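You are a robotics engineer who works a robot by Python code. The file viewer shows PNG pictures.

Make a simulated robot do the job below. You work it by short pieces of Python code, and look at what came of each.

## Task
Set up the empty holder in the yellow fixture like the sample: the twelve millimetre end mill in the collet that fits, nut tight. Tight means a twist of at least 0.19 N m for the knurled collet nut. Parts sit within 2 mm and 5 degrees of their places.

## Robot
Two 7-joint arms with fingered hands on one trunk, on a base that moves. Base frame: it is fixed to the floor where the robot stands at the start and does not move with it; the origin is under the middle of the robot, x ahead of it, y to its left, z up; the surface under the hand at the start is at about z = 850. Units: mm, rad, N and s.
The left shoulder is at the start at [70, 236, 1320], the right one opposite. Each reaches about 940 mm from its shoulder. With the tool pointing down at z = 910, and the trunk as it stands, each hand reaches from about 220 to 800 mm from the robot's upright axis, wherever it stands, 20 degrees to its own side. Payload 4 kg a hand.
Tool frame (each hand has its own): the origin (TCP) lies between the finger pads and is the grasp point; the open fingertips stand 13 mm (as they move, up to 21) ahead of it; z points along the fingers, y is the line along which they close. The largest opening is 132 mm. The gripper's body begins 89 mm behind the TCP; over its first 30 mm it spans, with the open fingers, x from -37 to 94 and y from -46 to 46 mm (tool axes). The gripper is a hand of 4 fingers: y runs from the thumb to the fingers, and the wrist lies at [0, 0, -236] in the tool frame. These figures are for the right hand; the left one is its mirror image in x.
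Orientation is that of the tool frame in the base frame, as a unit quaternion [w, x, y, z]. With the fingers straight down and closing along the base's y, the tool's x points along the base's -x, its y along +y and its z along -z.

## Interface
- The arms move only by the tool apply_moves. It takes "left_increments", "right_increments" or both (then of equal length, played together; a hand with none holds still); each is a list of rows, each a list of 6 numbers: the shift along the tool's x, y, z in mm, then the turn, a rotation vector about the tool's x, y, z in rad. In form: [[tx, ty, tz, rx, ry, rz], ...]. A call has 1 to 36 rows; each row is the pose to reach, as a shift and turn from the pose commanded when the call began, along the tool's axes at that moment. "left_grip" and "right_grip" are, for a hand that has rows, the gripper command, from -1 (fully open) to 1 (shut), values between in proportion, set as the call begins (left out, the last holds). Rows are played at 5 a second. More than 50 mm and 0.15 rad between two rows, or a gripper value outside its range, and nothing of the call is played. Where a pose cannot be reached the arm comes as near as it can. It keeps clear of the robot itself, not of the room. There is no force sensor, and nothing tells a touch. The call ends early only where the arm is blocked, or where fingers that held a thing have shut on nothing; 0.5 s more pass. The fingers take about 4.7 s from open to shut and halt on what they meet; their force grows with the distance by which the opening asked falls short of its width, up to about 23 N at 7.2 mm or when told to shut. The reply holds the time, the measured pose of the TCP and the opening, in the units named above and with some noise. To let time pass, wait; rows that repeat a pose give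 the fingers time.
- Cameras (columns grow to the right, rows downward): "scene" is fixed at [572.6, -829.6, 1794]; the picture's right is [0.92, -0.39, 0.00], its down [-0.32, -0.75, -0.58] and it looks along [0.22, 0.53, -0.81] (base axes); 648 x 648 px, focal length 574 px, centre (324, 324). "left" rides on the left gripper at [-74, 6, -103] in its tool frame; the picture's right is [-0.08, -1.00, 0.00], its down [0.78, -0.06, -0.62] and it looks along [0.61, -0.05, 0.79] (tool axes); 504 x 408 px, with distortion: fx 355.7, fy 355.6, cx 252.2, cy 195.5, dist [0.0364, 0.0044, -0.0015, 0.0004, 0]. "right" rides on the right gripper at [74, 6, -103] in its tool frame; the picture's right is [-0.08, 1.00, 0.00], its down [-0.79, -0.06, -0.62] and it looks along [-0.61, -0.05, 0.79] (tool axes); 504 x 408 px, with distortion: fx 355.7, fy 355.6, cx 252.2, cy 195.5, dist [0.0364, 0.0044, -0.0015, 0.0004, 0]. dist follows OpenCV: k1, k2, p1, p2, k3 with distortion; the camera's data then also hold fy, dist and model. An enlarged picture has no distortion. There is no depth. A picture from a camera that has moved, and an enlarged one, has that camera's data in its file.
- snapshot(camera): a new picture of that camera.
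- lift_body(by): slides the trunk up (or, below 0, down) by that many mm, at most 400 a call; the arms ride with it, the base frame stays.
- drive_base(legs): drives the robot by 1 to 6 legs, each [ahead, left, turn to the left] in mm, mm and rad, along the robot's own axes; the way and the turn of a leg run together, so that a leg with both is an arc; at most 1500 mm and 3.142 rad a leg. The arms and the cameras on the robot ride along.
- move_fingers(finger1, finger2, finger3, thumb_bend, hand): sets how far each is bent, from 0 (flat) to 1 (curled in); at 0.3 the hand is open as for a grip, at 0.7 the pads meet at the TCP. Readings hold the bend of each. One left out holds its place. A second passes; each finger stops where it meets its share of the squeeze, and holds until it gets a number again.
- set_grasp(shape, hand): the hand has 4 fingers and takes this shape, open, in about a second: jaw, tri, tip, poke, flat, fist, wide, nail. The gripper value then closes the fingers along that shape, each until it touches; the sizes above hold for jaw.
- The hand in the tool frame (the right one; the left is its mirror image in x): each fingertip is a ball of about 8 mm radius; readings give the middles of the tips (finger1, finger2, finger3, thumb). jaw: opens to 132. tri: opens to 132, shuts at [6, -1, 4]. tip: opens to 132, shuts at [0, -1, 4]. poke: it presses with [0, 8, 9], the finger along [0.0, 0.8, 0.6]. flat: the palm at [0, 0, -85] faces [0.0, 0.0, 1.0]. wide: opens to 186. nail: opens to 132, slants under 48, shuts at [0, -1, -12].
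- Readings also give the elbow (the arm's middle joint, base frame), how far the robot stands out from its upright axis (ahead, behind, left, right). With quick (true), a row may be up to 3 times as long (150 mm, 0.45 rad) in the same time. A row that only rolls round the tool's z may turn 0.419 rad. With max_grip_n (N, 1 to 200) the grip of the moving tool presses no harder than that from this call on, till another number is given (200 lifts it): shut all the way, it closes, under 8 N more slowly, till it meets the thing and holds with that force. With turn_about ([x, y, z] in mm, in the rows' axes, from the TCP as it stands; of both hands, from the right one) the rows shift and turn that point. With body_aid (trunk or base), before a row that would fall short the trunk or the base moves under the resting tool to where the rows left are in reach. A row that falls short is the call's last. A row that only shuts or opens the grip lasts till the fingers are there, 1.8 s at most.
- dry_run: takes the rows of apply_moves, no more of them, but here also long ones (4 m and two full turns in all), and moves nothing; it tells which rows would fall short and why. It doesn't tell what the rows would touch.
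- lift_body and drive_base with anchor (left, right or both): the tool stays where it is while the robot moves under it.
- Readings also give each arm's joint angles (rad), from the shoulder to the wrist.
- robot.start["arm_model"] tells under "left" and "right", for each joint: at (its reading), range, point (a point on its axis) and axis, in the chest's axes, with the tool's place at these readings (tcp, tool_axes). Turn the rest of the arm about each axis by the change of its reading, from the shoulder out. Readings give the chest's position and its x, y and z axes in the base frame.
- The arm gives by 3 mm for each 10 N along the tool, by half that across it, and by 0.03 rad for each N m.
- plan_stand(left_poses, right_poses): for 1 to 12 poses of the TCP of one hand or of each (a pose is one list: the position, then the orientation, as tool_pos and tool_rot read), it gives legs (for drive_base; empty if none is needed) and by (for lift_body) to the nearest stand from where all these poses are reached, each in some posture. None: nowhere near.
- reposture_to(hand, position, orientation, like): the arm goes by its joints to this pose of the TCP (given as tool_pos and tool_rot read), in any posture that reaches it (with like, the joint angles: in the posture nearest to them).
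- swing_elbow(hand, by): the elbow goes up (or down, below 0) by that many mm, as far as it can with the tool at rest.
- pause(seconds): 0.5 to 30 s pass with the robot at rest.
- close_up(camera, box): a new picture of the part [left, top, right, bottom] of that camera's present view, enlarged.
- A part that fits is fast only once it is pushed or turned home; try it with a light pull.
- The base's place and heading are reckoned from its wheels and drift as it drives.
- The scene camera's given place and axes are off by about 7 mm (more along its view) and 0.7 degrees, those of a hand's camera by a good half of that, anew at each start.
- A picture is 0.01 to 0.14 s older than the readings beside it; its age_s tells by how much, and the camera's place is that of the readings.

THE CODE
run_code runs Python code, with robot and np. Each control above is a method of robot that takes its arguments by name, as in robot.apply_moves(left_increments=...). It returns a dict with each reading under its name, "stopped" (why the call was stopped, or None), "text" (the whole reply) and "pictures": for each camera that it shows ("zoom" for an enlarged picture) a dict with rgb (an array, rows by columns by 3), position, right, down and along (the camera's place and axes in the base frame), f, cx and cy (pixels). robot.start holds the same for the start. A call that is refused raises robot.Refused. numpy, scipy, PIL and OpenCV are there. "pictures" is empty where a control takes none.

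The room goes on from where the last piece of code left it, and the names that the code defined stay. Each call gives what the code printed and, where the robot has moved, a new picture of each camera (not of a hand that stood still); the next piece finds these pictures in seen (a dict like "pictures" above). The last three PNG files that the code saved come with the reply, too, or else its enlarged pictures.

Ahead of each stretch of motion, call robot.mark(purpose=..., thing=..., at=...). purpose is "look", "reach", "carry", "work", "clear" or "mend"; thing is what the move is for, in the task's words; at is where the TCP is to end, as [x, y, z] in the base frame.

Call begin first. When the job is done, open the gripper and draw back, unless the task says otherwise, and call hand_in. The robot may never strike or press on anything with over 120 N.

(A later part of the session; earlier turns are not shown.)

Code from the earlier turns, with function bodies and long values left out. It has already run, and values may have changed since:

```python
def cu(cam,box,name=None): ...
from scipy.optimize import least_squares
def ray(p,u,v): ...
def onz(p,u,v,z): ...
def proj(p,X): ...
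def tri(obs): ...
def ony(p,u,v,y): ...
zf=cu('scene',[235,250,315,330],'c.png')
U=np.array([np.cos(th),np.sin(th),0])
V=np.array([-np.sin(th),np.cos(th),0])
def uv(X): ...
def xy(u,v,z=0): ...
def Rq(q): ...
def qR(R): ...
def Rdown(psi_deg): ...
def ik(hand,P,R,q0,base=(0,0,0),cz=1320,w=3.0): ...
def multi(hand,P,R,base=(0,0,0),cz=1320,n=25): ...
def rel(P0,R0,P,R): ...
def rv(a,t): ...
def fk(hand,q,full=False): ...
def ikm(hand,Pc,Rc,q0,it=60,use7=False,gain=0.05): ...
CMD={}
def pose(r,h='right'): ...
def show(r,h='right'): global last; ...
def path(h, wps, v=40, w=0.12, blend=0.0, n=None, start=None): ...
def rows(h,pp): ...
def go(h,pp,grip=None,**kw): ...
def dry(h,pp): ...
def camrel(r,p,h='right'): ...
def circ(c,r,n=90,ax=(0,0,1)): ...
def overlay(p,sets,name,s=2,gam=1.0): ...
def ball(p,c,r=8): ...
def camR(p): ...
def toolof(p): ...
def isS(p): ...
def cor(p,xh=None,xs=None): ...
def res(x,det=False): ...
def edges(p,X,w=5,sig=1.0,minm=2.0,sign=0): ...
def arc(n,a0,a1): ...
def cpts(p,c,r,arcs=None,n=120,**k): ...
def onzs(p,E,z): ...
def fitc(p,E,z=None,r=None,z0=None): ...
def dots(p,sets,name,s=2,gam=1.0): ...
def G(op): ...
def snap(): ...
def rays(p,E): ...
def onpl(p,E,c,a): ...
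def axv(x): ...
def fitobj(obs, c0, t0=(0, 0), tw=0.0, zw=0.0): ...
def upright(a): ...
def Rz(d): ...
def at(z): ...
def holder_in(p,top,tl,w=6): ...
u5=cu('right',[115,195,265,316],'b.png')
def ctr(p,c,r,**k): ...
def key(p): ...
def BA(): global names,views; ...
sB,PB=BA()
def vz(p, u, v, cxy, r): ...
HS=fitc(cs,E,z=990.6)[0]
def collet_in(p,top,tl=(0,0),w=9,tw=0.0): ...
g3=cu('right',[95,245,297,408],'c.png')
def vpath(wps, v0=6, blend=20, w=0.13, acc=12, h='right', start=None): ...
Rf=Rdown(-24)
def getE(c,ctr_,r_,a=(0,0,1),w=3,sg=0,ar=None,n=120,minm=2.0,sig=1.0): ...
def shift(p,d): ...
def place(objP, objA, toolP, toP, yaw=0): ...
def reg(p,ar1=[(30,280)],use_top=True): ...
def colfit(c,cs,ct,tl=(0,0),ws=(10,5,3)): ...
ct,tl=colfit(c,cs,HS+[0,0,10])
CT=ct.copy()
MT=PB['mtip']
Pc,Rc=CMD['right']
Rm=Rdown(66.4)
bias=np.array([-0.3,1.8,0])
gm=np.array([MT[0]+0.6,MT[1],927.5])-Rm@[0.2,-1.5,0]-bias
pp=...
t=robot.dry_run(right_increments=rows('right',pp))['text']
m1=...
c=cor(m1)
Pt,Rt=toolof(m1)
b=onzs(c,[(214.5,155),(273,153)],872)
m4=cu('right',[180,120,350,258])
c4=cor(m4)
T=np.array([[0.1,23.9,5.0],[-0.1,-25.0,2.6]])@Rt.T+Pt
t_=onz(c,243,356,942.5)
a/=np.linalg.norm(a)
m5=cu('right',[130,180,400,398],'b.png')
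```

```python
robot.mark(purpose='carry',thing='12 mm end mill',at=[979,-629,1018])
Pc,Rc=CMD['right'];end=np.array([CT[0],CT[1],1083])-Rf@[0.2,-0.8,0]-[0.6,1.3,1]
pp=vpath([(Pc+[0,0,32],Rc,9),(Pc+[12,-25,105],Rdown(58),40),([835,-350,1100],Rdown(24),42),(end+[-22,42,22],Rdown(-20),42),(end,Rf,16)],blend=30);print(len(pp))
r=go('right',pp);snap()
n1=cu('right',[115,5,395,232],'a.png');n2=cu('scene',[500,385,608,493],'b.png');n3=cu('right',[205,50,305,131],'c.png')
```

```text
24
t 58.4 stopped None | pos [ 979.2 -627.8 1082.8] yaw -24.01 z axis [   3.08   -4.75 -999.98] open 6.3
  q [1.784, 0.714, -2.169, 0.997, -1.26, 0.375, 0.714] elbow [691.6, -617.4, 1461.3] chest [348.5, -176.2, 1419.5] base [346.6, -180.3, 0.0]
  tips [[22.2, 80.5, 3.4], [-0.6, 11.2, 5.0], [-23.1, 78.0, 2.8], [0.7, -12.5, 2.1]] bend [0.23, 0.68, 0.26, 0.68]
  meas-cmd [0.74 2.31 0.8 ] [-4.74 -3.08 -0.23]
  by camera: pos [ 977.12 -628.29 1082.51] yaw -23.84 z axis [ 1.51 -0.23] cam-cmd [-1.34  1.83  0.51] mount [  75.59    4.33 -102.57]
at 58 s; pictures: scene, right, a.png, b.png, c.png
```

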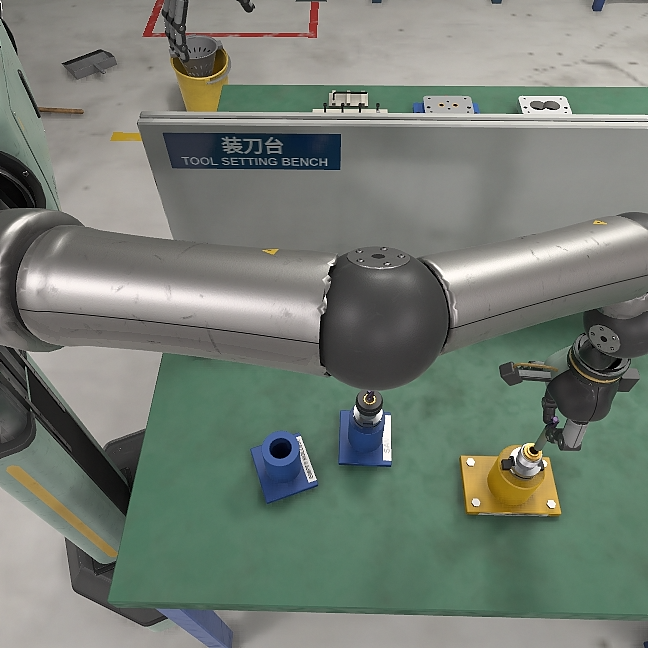

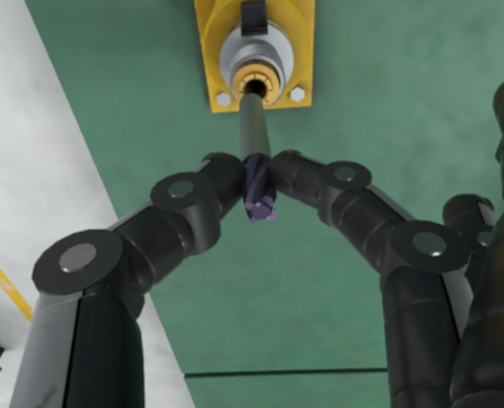

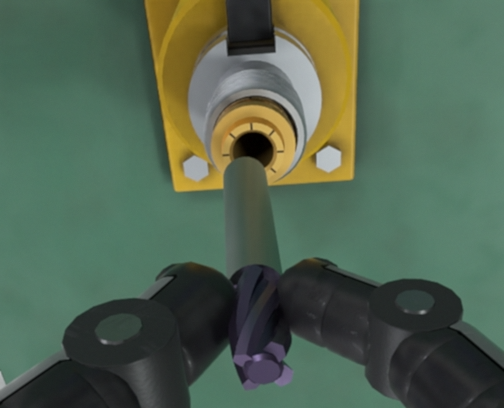

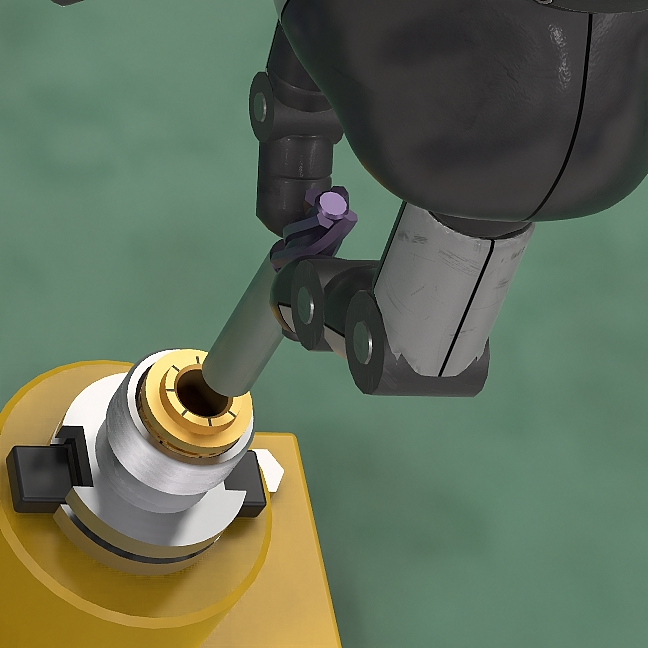

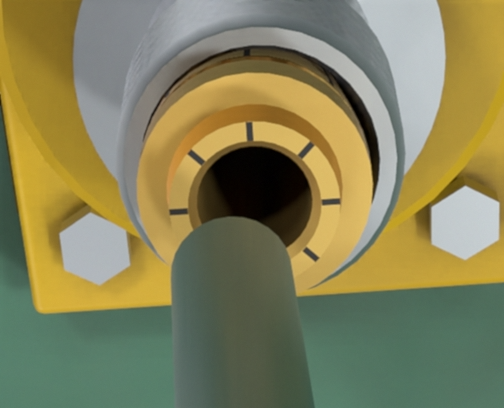

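```python
def regc(ps,dH0):
    # register the hand camera on the collet's top and the holder's flange
    d=np.array(dH0,float)
    for w in (8,4,2.5):
        obs=[]
        for p in ps:
            c=shift(p,d);k=min(1,p['f']/1500+0.2)
            for cen,r_,sg,ar in [(CT,6.95,1,[(50,260)]),(CT-[0,0,4.5],12.5,-1,[(60,250)]),(HS-[0,0,32],23,0,[(40,125),(190,270)]),(HS-[0,0,52],34.2,0,[(50,135),(180,260)])]:
                E=getE(c,cen,r_,w=max(w*k,2.5),sg=sg,ar=ar)
                if len(E): obs.append((p,E,cen,r_))
        def f(x): return np.concatenate([np.linalg.norm(onzs(shift(p,x),E,cen[2])-cen,axis=1)-r_ for p,E,cen,r_ in obs])
        s=least_squares(f,d,loss='cauchy',f_scale=0.15);d=s.x
    print('reg',d,np.median(np.abs(s.fun)));return d
def sideE(c,B,a,h0,h1,w):
    out=[]
    n=np.cross(a,B-c['position']);n/=np.linalg.norm(n)
    hs=np.linspace(h0,h1,20);X=np.r_[[B+h*a+6*n for h in hs],[B+h*a-6*n for h in hs[::-1]]]
    E=edges(c,X,w=w,minm=1.0);E[[0,19,20,39]]=np.nan;return E[~np.isnan(E[:,0])]
def millfit(cams,tips,B,T,bottom=True,ws=(7,3,2.5),L=None):
    for w in ws:
        a=(T-B)/np.linalg.norm(T-B);so=[];bo=[]
        for c,h0,h1,ar in cams:
            so.append((c,sideE(c,B,a,h0,h1,w)))
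            if bottom and ar: bo.append((c,getE(c,B,6,a,w=w,ar=ar)))
        def f(x):
            B,T=x[:3],x[3:];a=(T-B)/np.linalg.norm(T-B);o=[]
            for c,E in so:
                if len(E): n=np.cross(rays(c,E),a);n/=np.linalg.norm(n,axis=1)[:,None];o.append(np.abs(n@(B-c['position']))-6)
            for c,E in bo:
                if len(E): o.append(np.linalg.norm(onpl(c,E,B,a)-B,axis=1)-6)
            for c,u,v in tips:
                oo,d=ray(c,u,v);o+=[np.cross(T-oo,d)]*4
            if L: o+=[[np.linalg.norm(T-B)-L]]*10
            return np.concatenate(o)
        s=least_squares(f,np.r_[B,T],loss='soft_l1',f_scale=0.1);B,T=s.x[:3],s.x[3:]
    a=(T-B)/np.linalg.norm(T-B)
    print('mill bottom-collet',B-CT,'tip-holder',T-HS,'lean',a[:2]*1000,'len',np.linalg.norm(T-B),'res',np.median(np.abs(s.fun)));return B,T,a
dH=regc([n1,n3],[0.8,-0.5,-0.3]);c1=shift(n1,dH);c3=shift(n3,dH);cs=cor(n2)
tips=[(c1,263,373),(cs,332.5,205.5)];T,rr=tri(tips);B,r2=tri([(c3,231,272),(cs,227,372)]);print(T,rr,B,r2)
B,T,a=millfit([(c1,15,50,None),(c3,2,25,[(80,230)]),(cs,2,28,[(130,280)])],tips,B,T)
M=[circ(B,6,60,a),circ(T,3,30,a),circ(T-26*a,6,40,a),circ(CT,6.95),circ(CT-[0,0,4.5],12.5)]
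overlay(c3,M,'a.png');overlay(cs,M,'b.png')
```

```text
reg [ 1.66 -0.26 -0.23] 0.07698697951301181
[ 979.24 -628.38 1098.99] [0.1532644057055117, 0.15326440570562608] [ 977.53 -631.63 1018.25] [0.3188655405383288, 0.3188655405382632]
mill bottom-collet [-0.49 -2.44 15.85] tip-holder [  0.57   0.47 108.27] lean [16.37 42.98] len 81.53003873058302 res 0.06419575060597893
at 58 s; pictures: a.png, b.png
```

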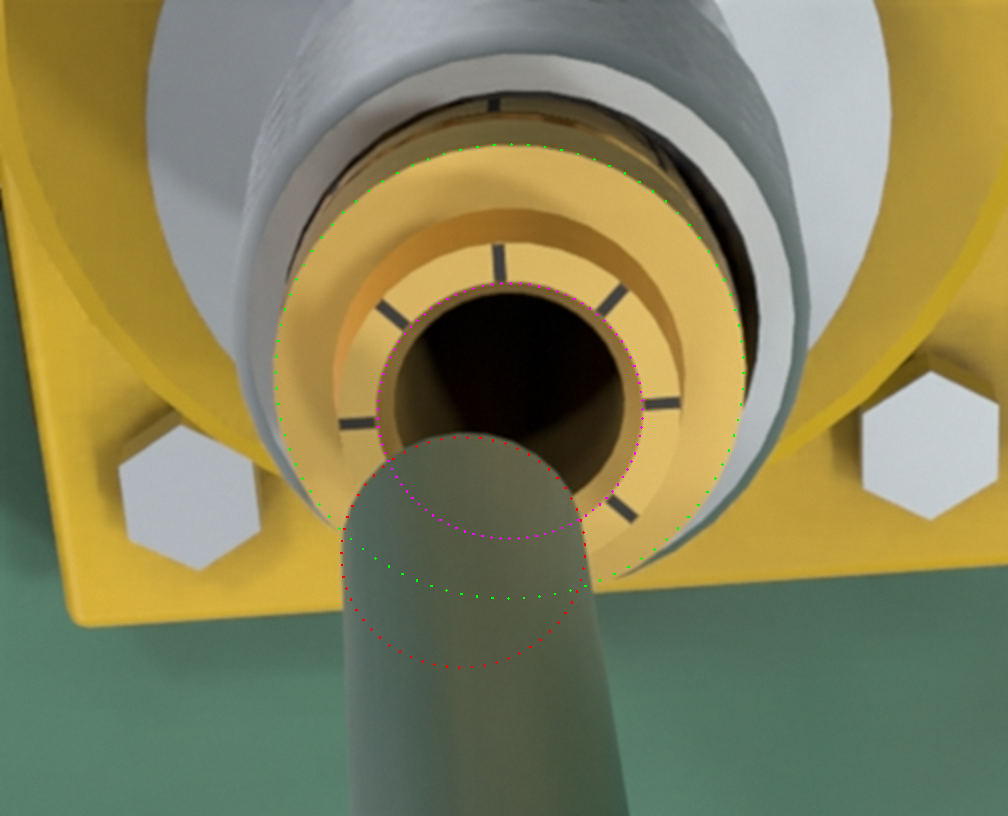

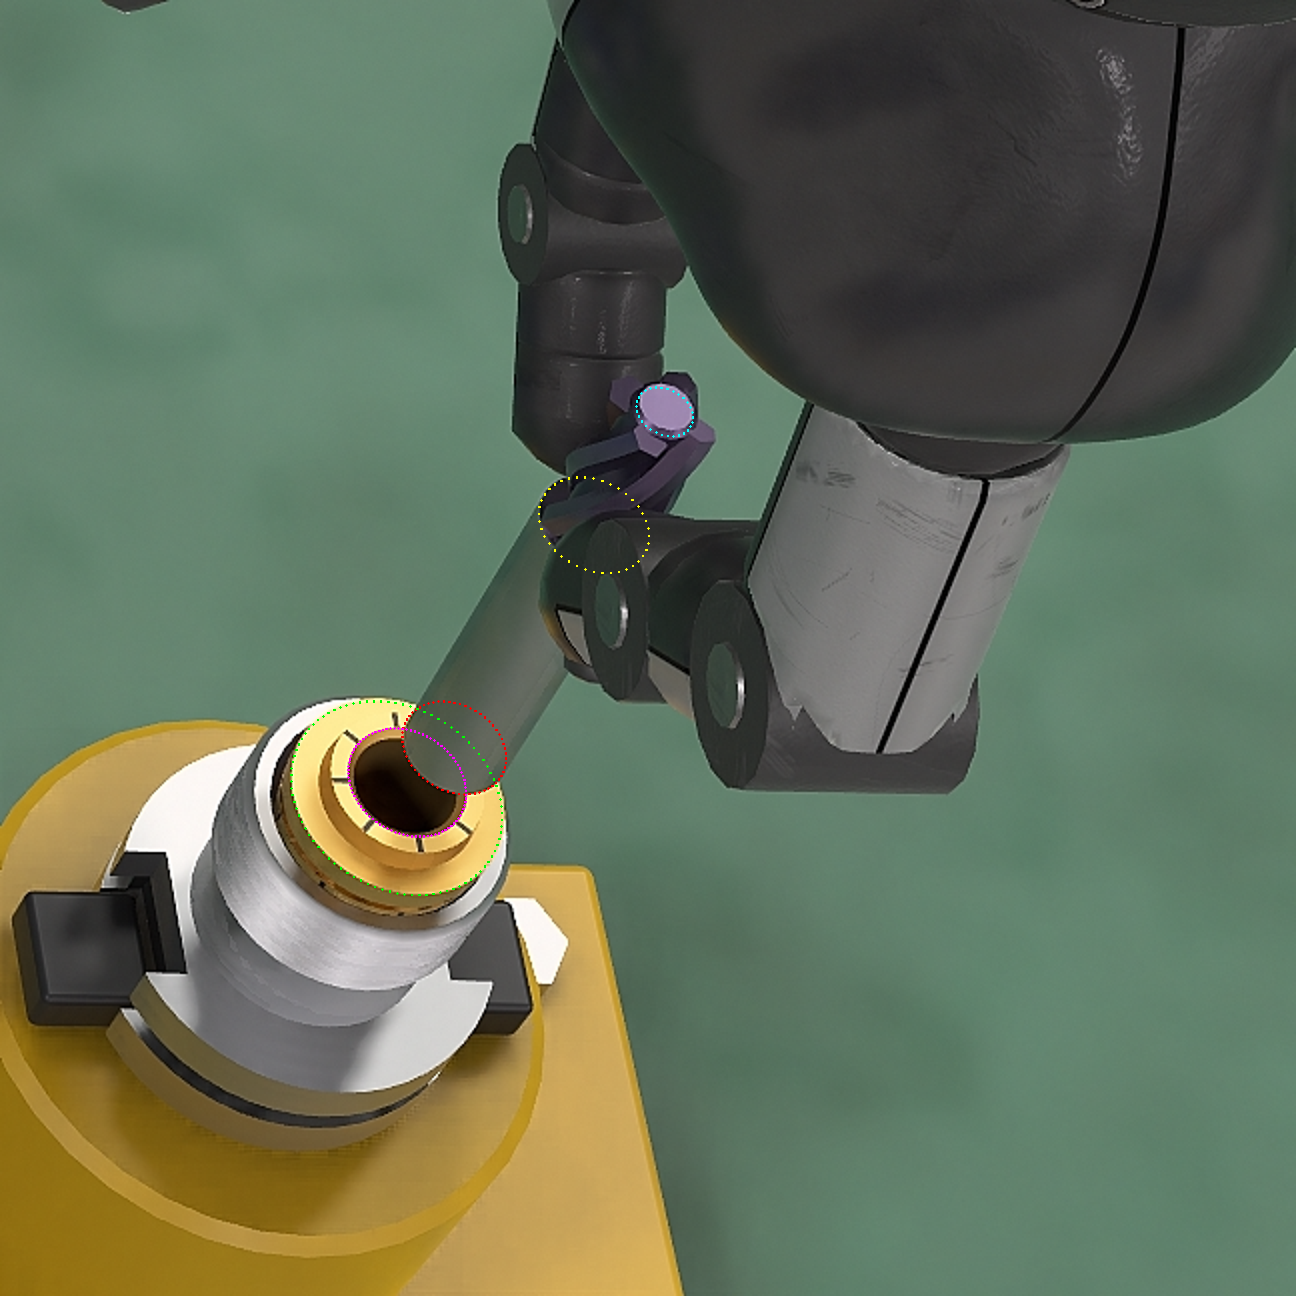

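```python
Pt,Rt=toolof(n1);Bt=Rt.T@(B-dH-Pt);Tt=Rt.T@(T-dH-Pt);print(Bt,Tt)
A1=place(B,a,Pt+dH,CT+[0,0,3.2])
r=go('right',path('right',[A1],n=4));snap()
def tipfind(c,T,a):
    E=getE(c,T,2.85,a,w=4 if not isS(c) else 3,n=60);Q=onpl(c,E,T,a)[:,:2]
    s=least_squares(lambda x:np.linalg.norm(Q-x,axis=1)-2.85,T[:2],loss='cauchy',f_scale=0.1);return (c,*proj(c,np.r_[s.x,T[2]])[0])
def measure(bottom=True):
    global n1,n2,n3,dH,B,T,a,Pt,Rt,c1,c3,cs
    n1=cu('right',[115,5,395,232]);n2=cu('scene',[500,385,608,493]);n3=cu('right',[200,55,310,144])
    dH=regc([n1,n3],dH);c1=shift(n1,dH);c3=shift(n3,dH);cs=cor(n2);Pt,Rt=toolof(n1)
    B=Pt+dH+Rt@Bt;T=Pt+dH+Rt@Tt;a=(T-B)/np.linalg.norm(T-B)
    tips=[tipfind(c1,T,a),tipfind(cs,T,a)];print([t[1:] for t in tips],tri(tips))
    B,T,a=millfit([(c1,15,50,None),(c3,2,25,[(80,230)]),(cs,2,28,[(130,280)])],tips,B,T,bottom=bottom,L=81.5)
    print('in tool',Rt.T@(B-dH-Pt),Rt.T@(T-dH-Pt))
    M=[circ(B,6,60,a),circ(T,3,30,a),circ(T-26*a,6,40,a),circ(CT,6.95),circ(CT-[0,0,4.5],12.5)]
    overlay(c3,M,'a.png');overlay(cs,M,'b.png')
measure()
```

```text
[-0.61 -3.38 64.86] [ -0.53   0.39 -16.58]
t 59.4 stopped None | pos [ 978.8 -628.2 1069.2] yaw -23.79 z axis [  14.94   41.82 -999.01] open 6.3
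  q [1.754, 0.74, -2.15, 0.995, -1.22, 0.391, 0.705] elbow [688.0, -625.5, 1453.3] chest [348.4, -176.6, 1419.5] base [346.6, -180.3, 0.0]
  tips [[22.2, 80.5, 3.4], [-0.6, 11.2, 5.0], [-23.1, 78.0, 2.8], [0.7, -12.5, 2.1]] bend [0.23, 0.68, 0.26, 0.68]
  meas-cmd [ 0.91  2.27 -0.24] [-1.22  1.28  3.7 ]
  by camera: pos [ 976.54 -628.26 1070.08] yaw -23.92 z axis [14.91 41.75] cam-cmd [-1.34  2.2   0.64] mount [  76.23    5.46 -103.52]
reg [ 1.51 -0.21 -1.25] 0.06541406629900237
[(np.float64(263.90020097755877), np.float64(372.3587581101489)), (np.float64(311.80981200450765), np.float64(236.09527958414697))] (array([ 978.59, -628.9 , 1085.19]), [0.21941834936674848, 0.2194183493669579])
mill bottom-collet [-0.33  0.26  1.77] tip-holder [-0.05 -0.15 94.25] lean [6.8  2.27] len 81.50912186096865 res 0.07000885774516297
in tool [-0.67 -3.49 65.4 ] [ -0.83   0.5  -16.01]
at 59 s; pictures: scene, right, a.png, b.png
```

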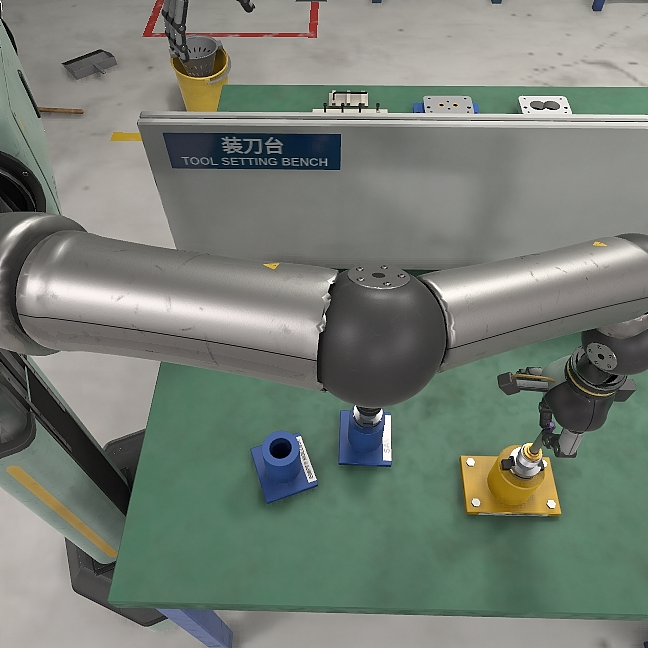

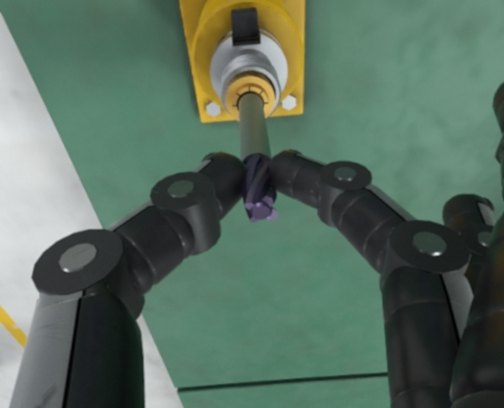

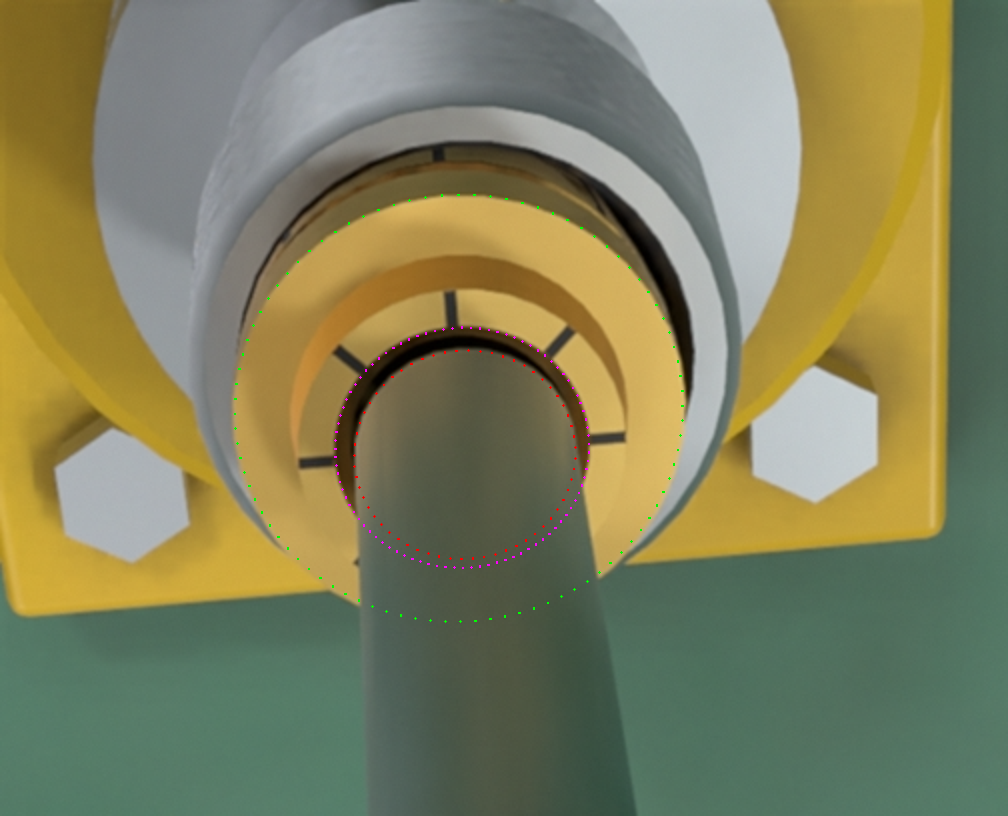

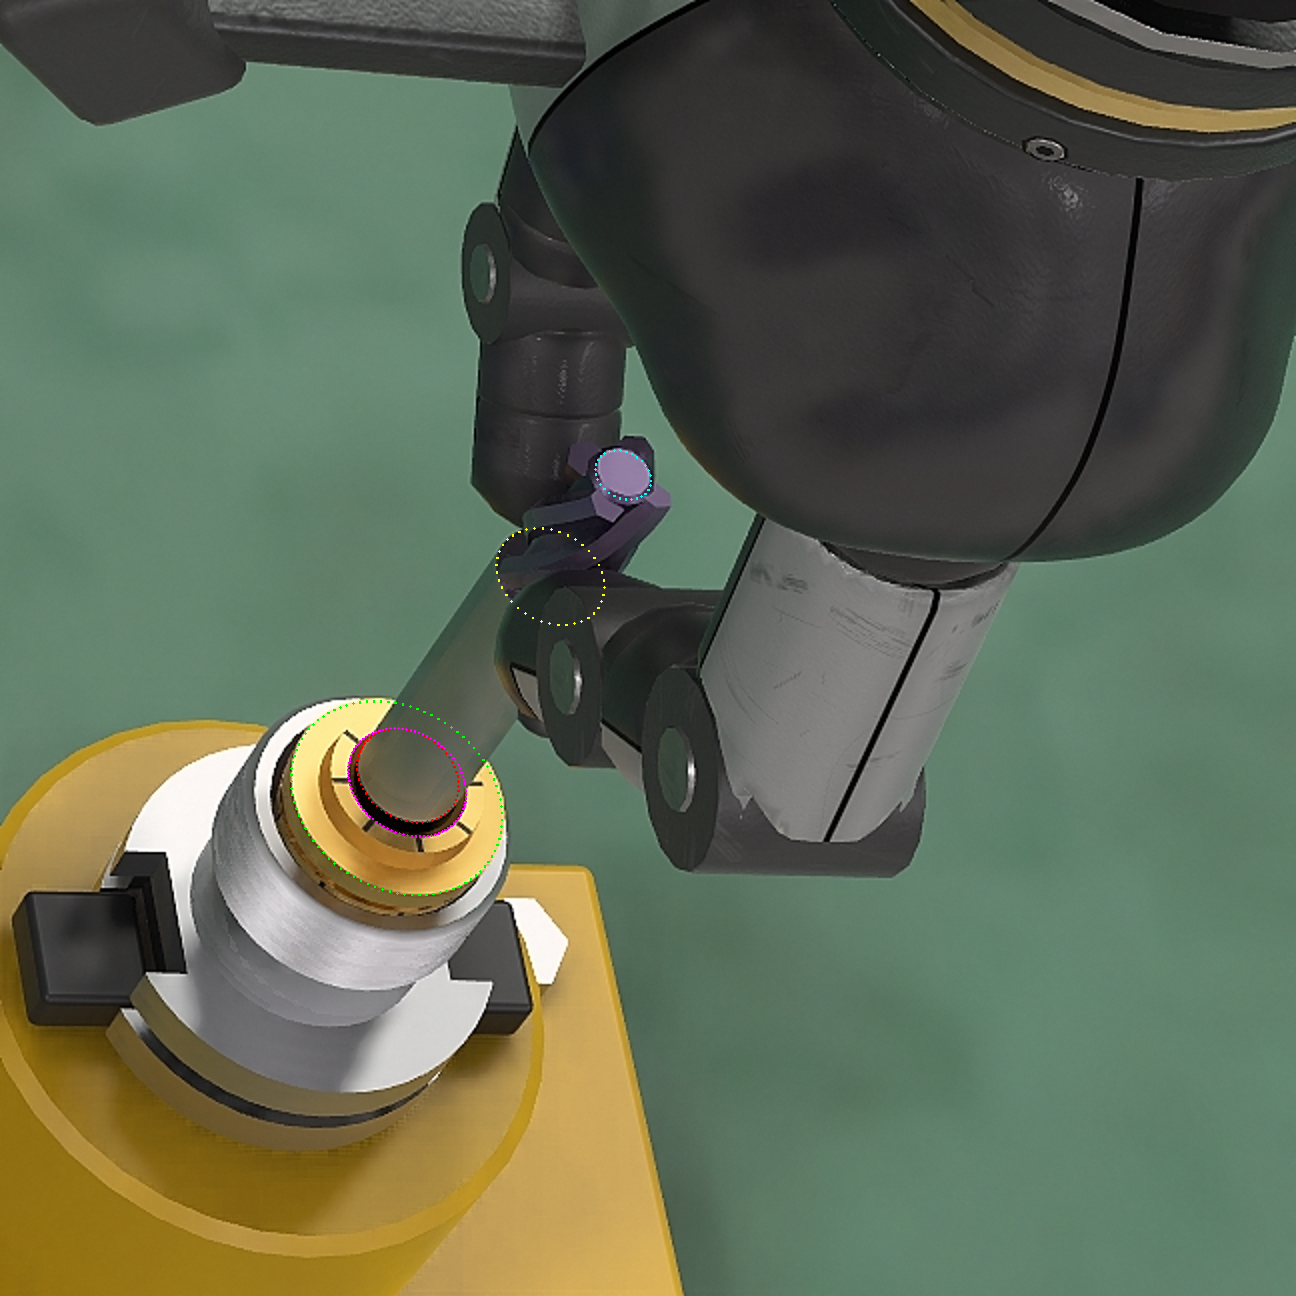

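```python
Bt=Rt.T@(B-dH-Pt);Tt=Rt.T@(T-dH-Pt)
Pc,Rc=CMD['right']
r=go('right',vpath([(Pc+[0.2,-0.1,-1.5],Rc,2),(Pc+[0.2,-0.1,-5],Rc,2.5),(Pc+[0.2,0,-16],Rc,4)],blend=0,acc=3));snap()
measure(False)
```

```text
t 61.1 stopped None | pos [ 977.3 -628.9 1053.4] yaw -24.01 z axis [  14.6    39.82 -999.1 ] open 6.3
  q [1.721, 0.737, -2.147, 0.981, -1.196, 0.384, 0.705] elbow [687.7, -624.9, 1441.9] chest [348.5, -176.3, 1419.5] base [346.6, -180.3, 0.0]
  tips [[22.2, 80.5, 3.4], [-0.6, 11.2, 5.0], [-23.1, 78.0, 2.8], [0.7, -12.5, 2.1]] bend [0.23, 0.68, 0.26, 0.68]
  meas-cmd [-0.79  1.57 -0.04] [-3.16  1.78 -0.22]
  by camera: pos [ 977.45 -628.4  1054.19] yaw -23.98 z axis [16.37 41.17] cam-cmd [-0.63  2.07  0.76] mount [  74.38    6.52 -103.3 ]
reg [ 0.4  -0.93 -0.08] 0.07712858498018882
[(np.float64(262.98754944930783), np.float64(372.5267451058928)), (np.float64(292.4383676606842), np.float64(270.661829550123))] (array([ 978.36, -630.03, 1070.16]), [0.04223751616781748, 0.04223751616751266])
mill bottom-collet [ -0.03  -0.18 -12.99] tip-holder [-0.41 -1.16 79.48] lean [-1.29 -4.8 ] len 81.50000000002306 res 0.041375131806390186
in tool [-0.85 -2.92 65.46] [ -0.77   0.29 -15.98]
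at 61 s; pictures: scene, right, a.png, b.png
```

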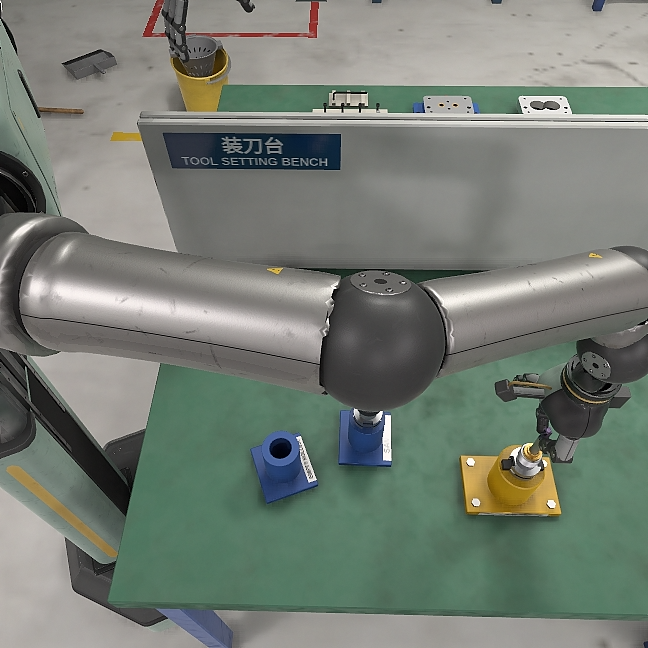

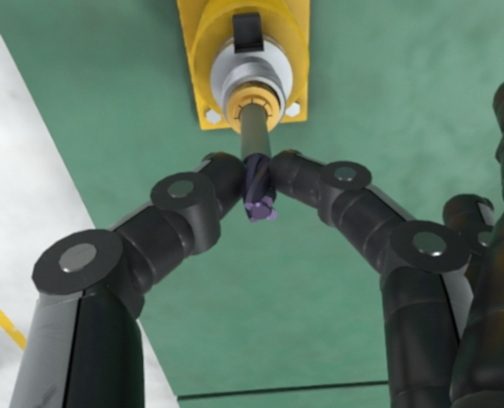

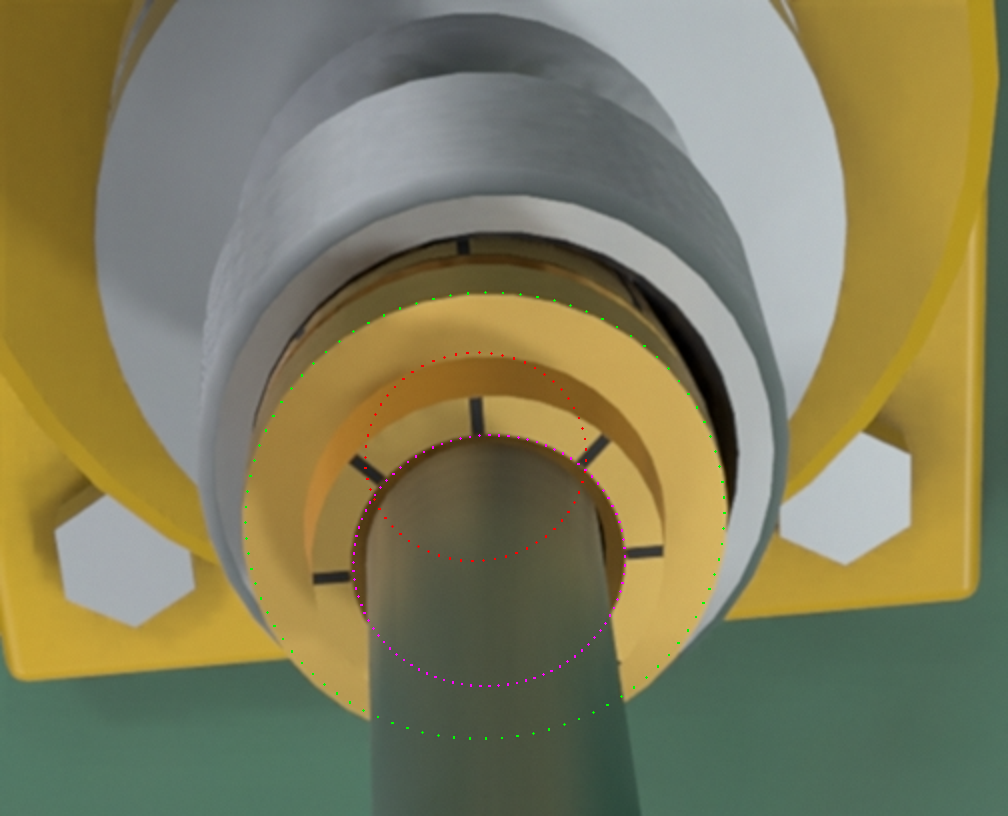

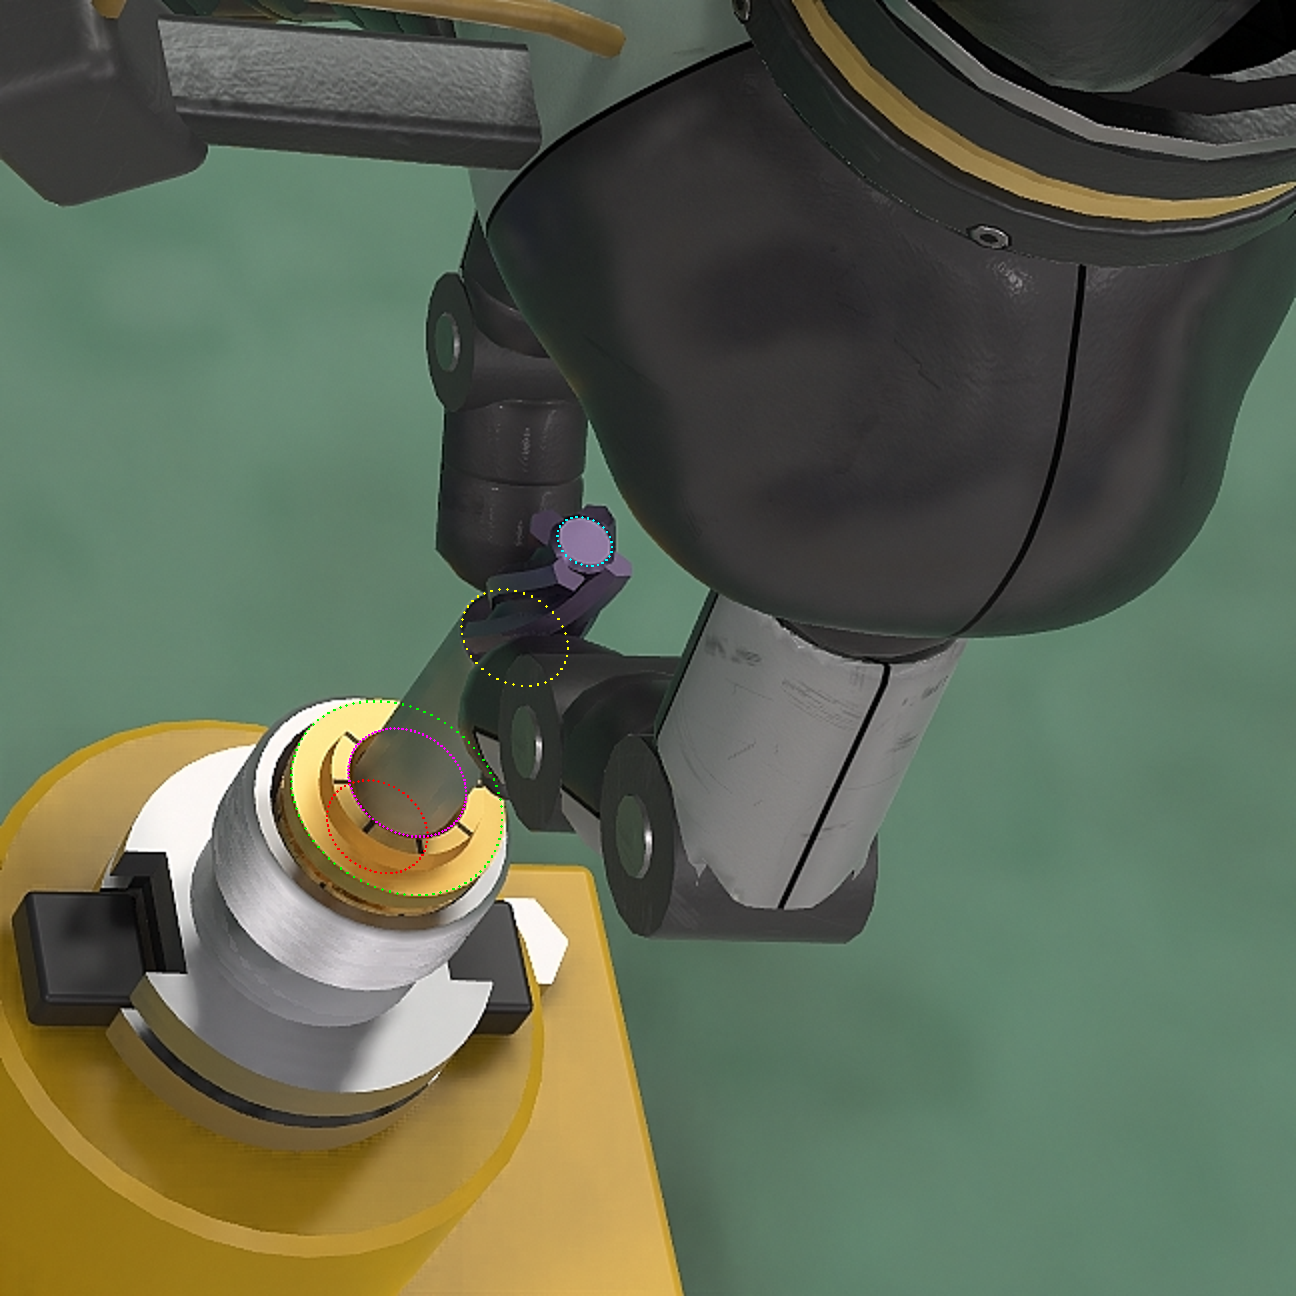

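```python
Bt=Rt.T@(B-dH-Pt);Tt=Rt.T@(T-dH-Pt)
Pc,Rc=CMD['right']
r=go('right',vpath([(Pc+[0.3,0.8,-12],Rc,6),(Pc+[0.3,0.9,-31],Rc,6),(Pc+[0.3,0.9,-37.6],Rc,3)],blend=0,acc=4));snap()
n1=cu('right',[115,5,395,232]);n2=cu('scene',[490,395,598,503]);n3=cu('right',[190,115,330,228])
dH=reg(n1,use_top=False);c1=shift(n1,dH);c3=shift(n3,dH);cs=cor(n2);Pt,Rt=toolof(n1)
T=Pt+dH+Rt@Tt;a=np.array([0,0,1.]);tips=[tipfind(c1,T,a),tipfind(cs,T,a)];T2,rr=tri(tips);print(T-HS,T2-HS,rr,Rt.T@(T2-dH-Pt),[t[1:] for t in tips])
M=[circ(T2,3,30,a),circ(T2-26*a,6,40,a),circ(HS+[0,0,11],6.95),circ(HS+[0,0,6.5],12.5)]
overlay(c3,M,'a.png');overlay(cs,M,'b.png')
```

```text
t 63.2 stopped None | pos [ 978.1 -626.2 1017.1] yaw -23.90 z axis [  14.98   41.8  -999.01] open 6.5
  q [1.641, 0.716, -2.136, 0.937, -1.138, 0.375, 0.709] elbow [693.7, -619.2, 1424.6] chest [348.5, -176.4, 1419.5] base [346.6, -180.3, 0.0]
  tips [[23.8, 78.6, 3.7], [-0.6, 11.2, 5.0], [-23.1, 78.0, 2.8], [0.7, -12.5, 2.1]] bend [0.26, 0.68, 0.26, 0.68]
  meas-cmd [-0.29  3.37  1.26] [-1.21  1.32  1.74]
  by camera: pos [ 978.23 -626.84 1017.03] yaw -23.95 z axis [14.95 40.32] cam-cmd [-0.16  2.72  1.19] mount [  73.87    5.87 -102.5 ]
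holder by hand [ 977.93 -628.32  990.72] 0.05173852117652089 [55, 55]
[ 0.88  0.79 42.28] [ 0.77  0.93 42.77] [0.10944163931883727, 0.10944163931911043] [ -0.6    0.4  -16.46] [(np.float64(263.44914816485095), np.float64(373.27641751188867)), (np.float64(303.1133388284602), np.float64(268.862569702277))]
at 63 s; pictures: scene, right, a.png, b.png
```

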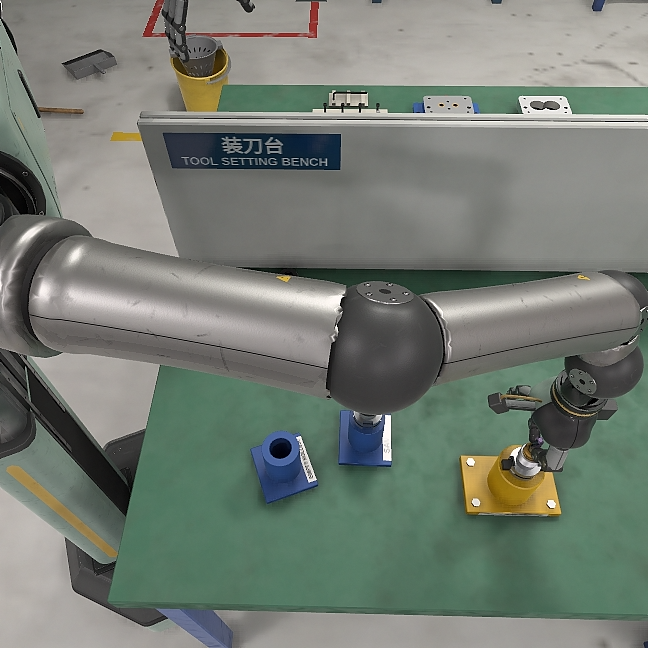

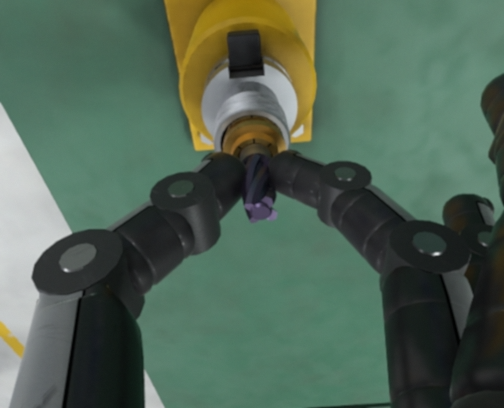

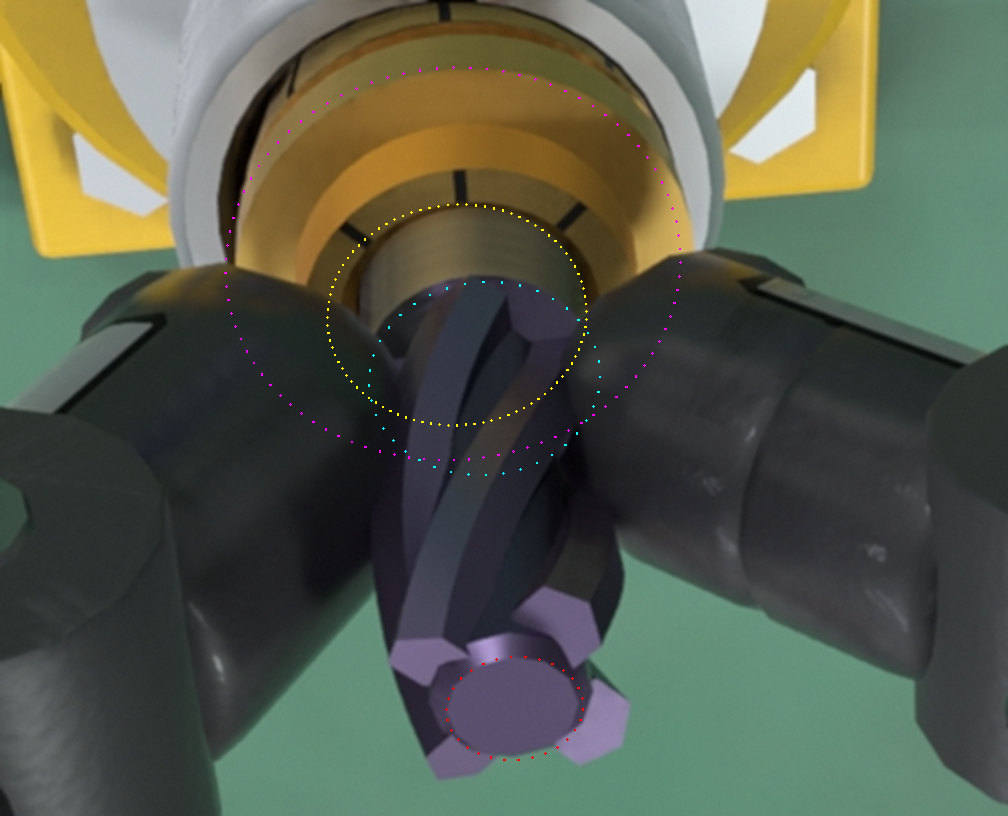

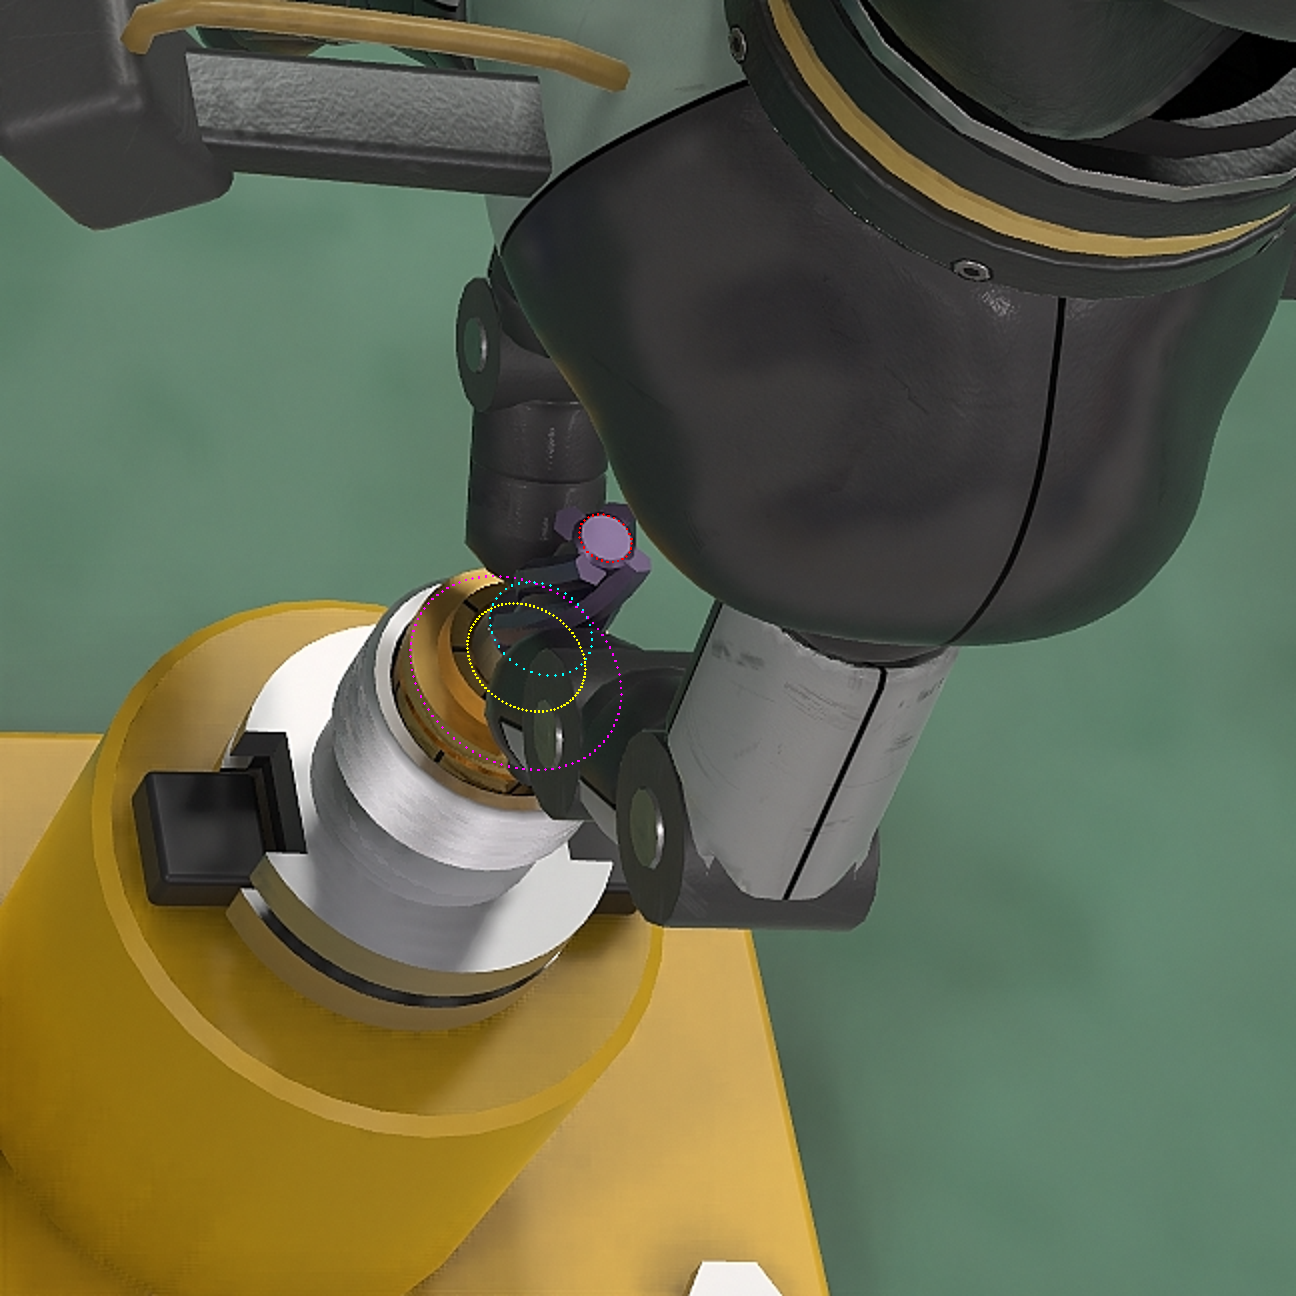

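```python
robot.mark(purpose='clear',thing='12 mm end mill',at=[979,-629,1070])
r=go('right',[CMD['right']],grip=G(28));snap()
n1=cu('right',[115,5,395,232]);n2=cu('scene',[490,395,598,503]);n3=cu('right',[180,105,340,235])
dH=reg(n1,use_top=False);c1=shift(n1,dH);c3=shift(n3,dH);cs=cor(n2);Pt,Rt=toolof(n1)
T=T2
for i in range(2): tips=[tipfind(c1,T,a),tipfind(cs,T,a)];T,rr=tri(tips)
print(T-HS,rr)
M=[circ(T,3,30,a),circ(T-26*a,6,40,a),circ(HS+[0,0,11],6.95),circ(HS+[0,0,6.5],12.5)]
overlay(c3,M,'a.png')
NT,rr=tri([(cor(zf),432,201),(cor(u5),163,335),(cor(g3),141,277)]);print('nut top',NT,rr)
for z in [850,852]:
  for p,pts in [(zf,[(0,139),(640,147)]),(u5,[(10,367),(490,349)]),(g3,[(60,284),(490,266)]),(m5,[(200,148),(470,138)])]:
    W=onzs(cor(p),pts,z);print(z,(W-PB['nut'])@V,(W-PB['nut'])@U)
N=PB['nut']+[0,0,1]
NM=[(0,9.6),(0,18.5),(-4,21),(-20,21)]
overlay(cor(u5),[circ(N+[0,0,h],r_) for h,r_ in NM],'b.png',gam=0.6);overlay(cor(zf),[circ(N+[0,0,h-1],r_) for h,r_ in NM],'c.png',gam=0.6)
```

```text
t 64.9 stopped None | pos [ 977.8 -627.3 1016.5] yaw -24.01 z axis [  17.39   43.31 -998.91] open 29.7
  q [1.639, 0.714, -2.136, 0.934, -1.136, 0.377, 0.707] elbow [693.2, -619.7, 1423.1] chest [348.4, -176.3, 1419.5] base [346.6, -180.3, 0.0]
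  tips [[23.2, 101.1, -11.2], [0.0, 21.8, 4.4], [-23.2, 99.0, -9.0], [0.0, -24.5, 3.3]] bend [0.01, 0.62, 0.03, 0.61]
  meas-cmd [-0.59  2.27  0.66] [ 0.34 -1.   -0.25]
  by camera: pos [ 978.42 -628.12 1016.88] yaw -23.86 z axis [16.28 41.54] cam-cmd [0.03 1.45 1.05] mount [  73.29    5.74 -103.02]
holder by hand [ 978.12 -628.91  991.17] 0.04917793149522964 [55, 56]
[ 0.16  0.53 42.82] [0.16681555784052815, 0.16681555784061838]
nut top [797.75 -70.39 872.09] [0.3243325199572619, 0.3349953572731352, 0.11387842380935081]
850 [37.67 37.  ] [-119.12   52.31]
850 [39.93 40.86] [ 57.26 -77.52]
850 [42.46 40.85] [ 41.95 -92.85]
850 [39.44 40.5 ] [ -27.62 -132.55]
852 [35.91 35.25] [-118.66   52.41]
852 [37.16 38.08] [ 55.78 -77.66]
852 [38.72 37.13] [ 40.19 -92.71]
852 [37.23 38.27] [ -27.92 -131.68]
at 65 s; pictures: scene, right, a.png, b.png, c.png
```

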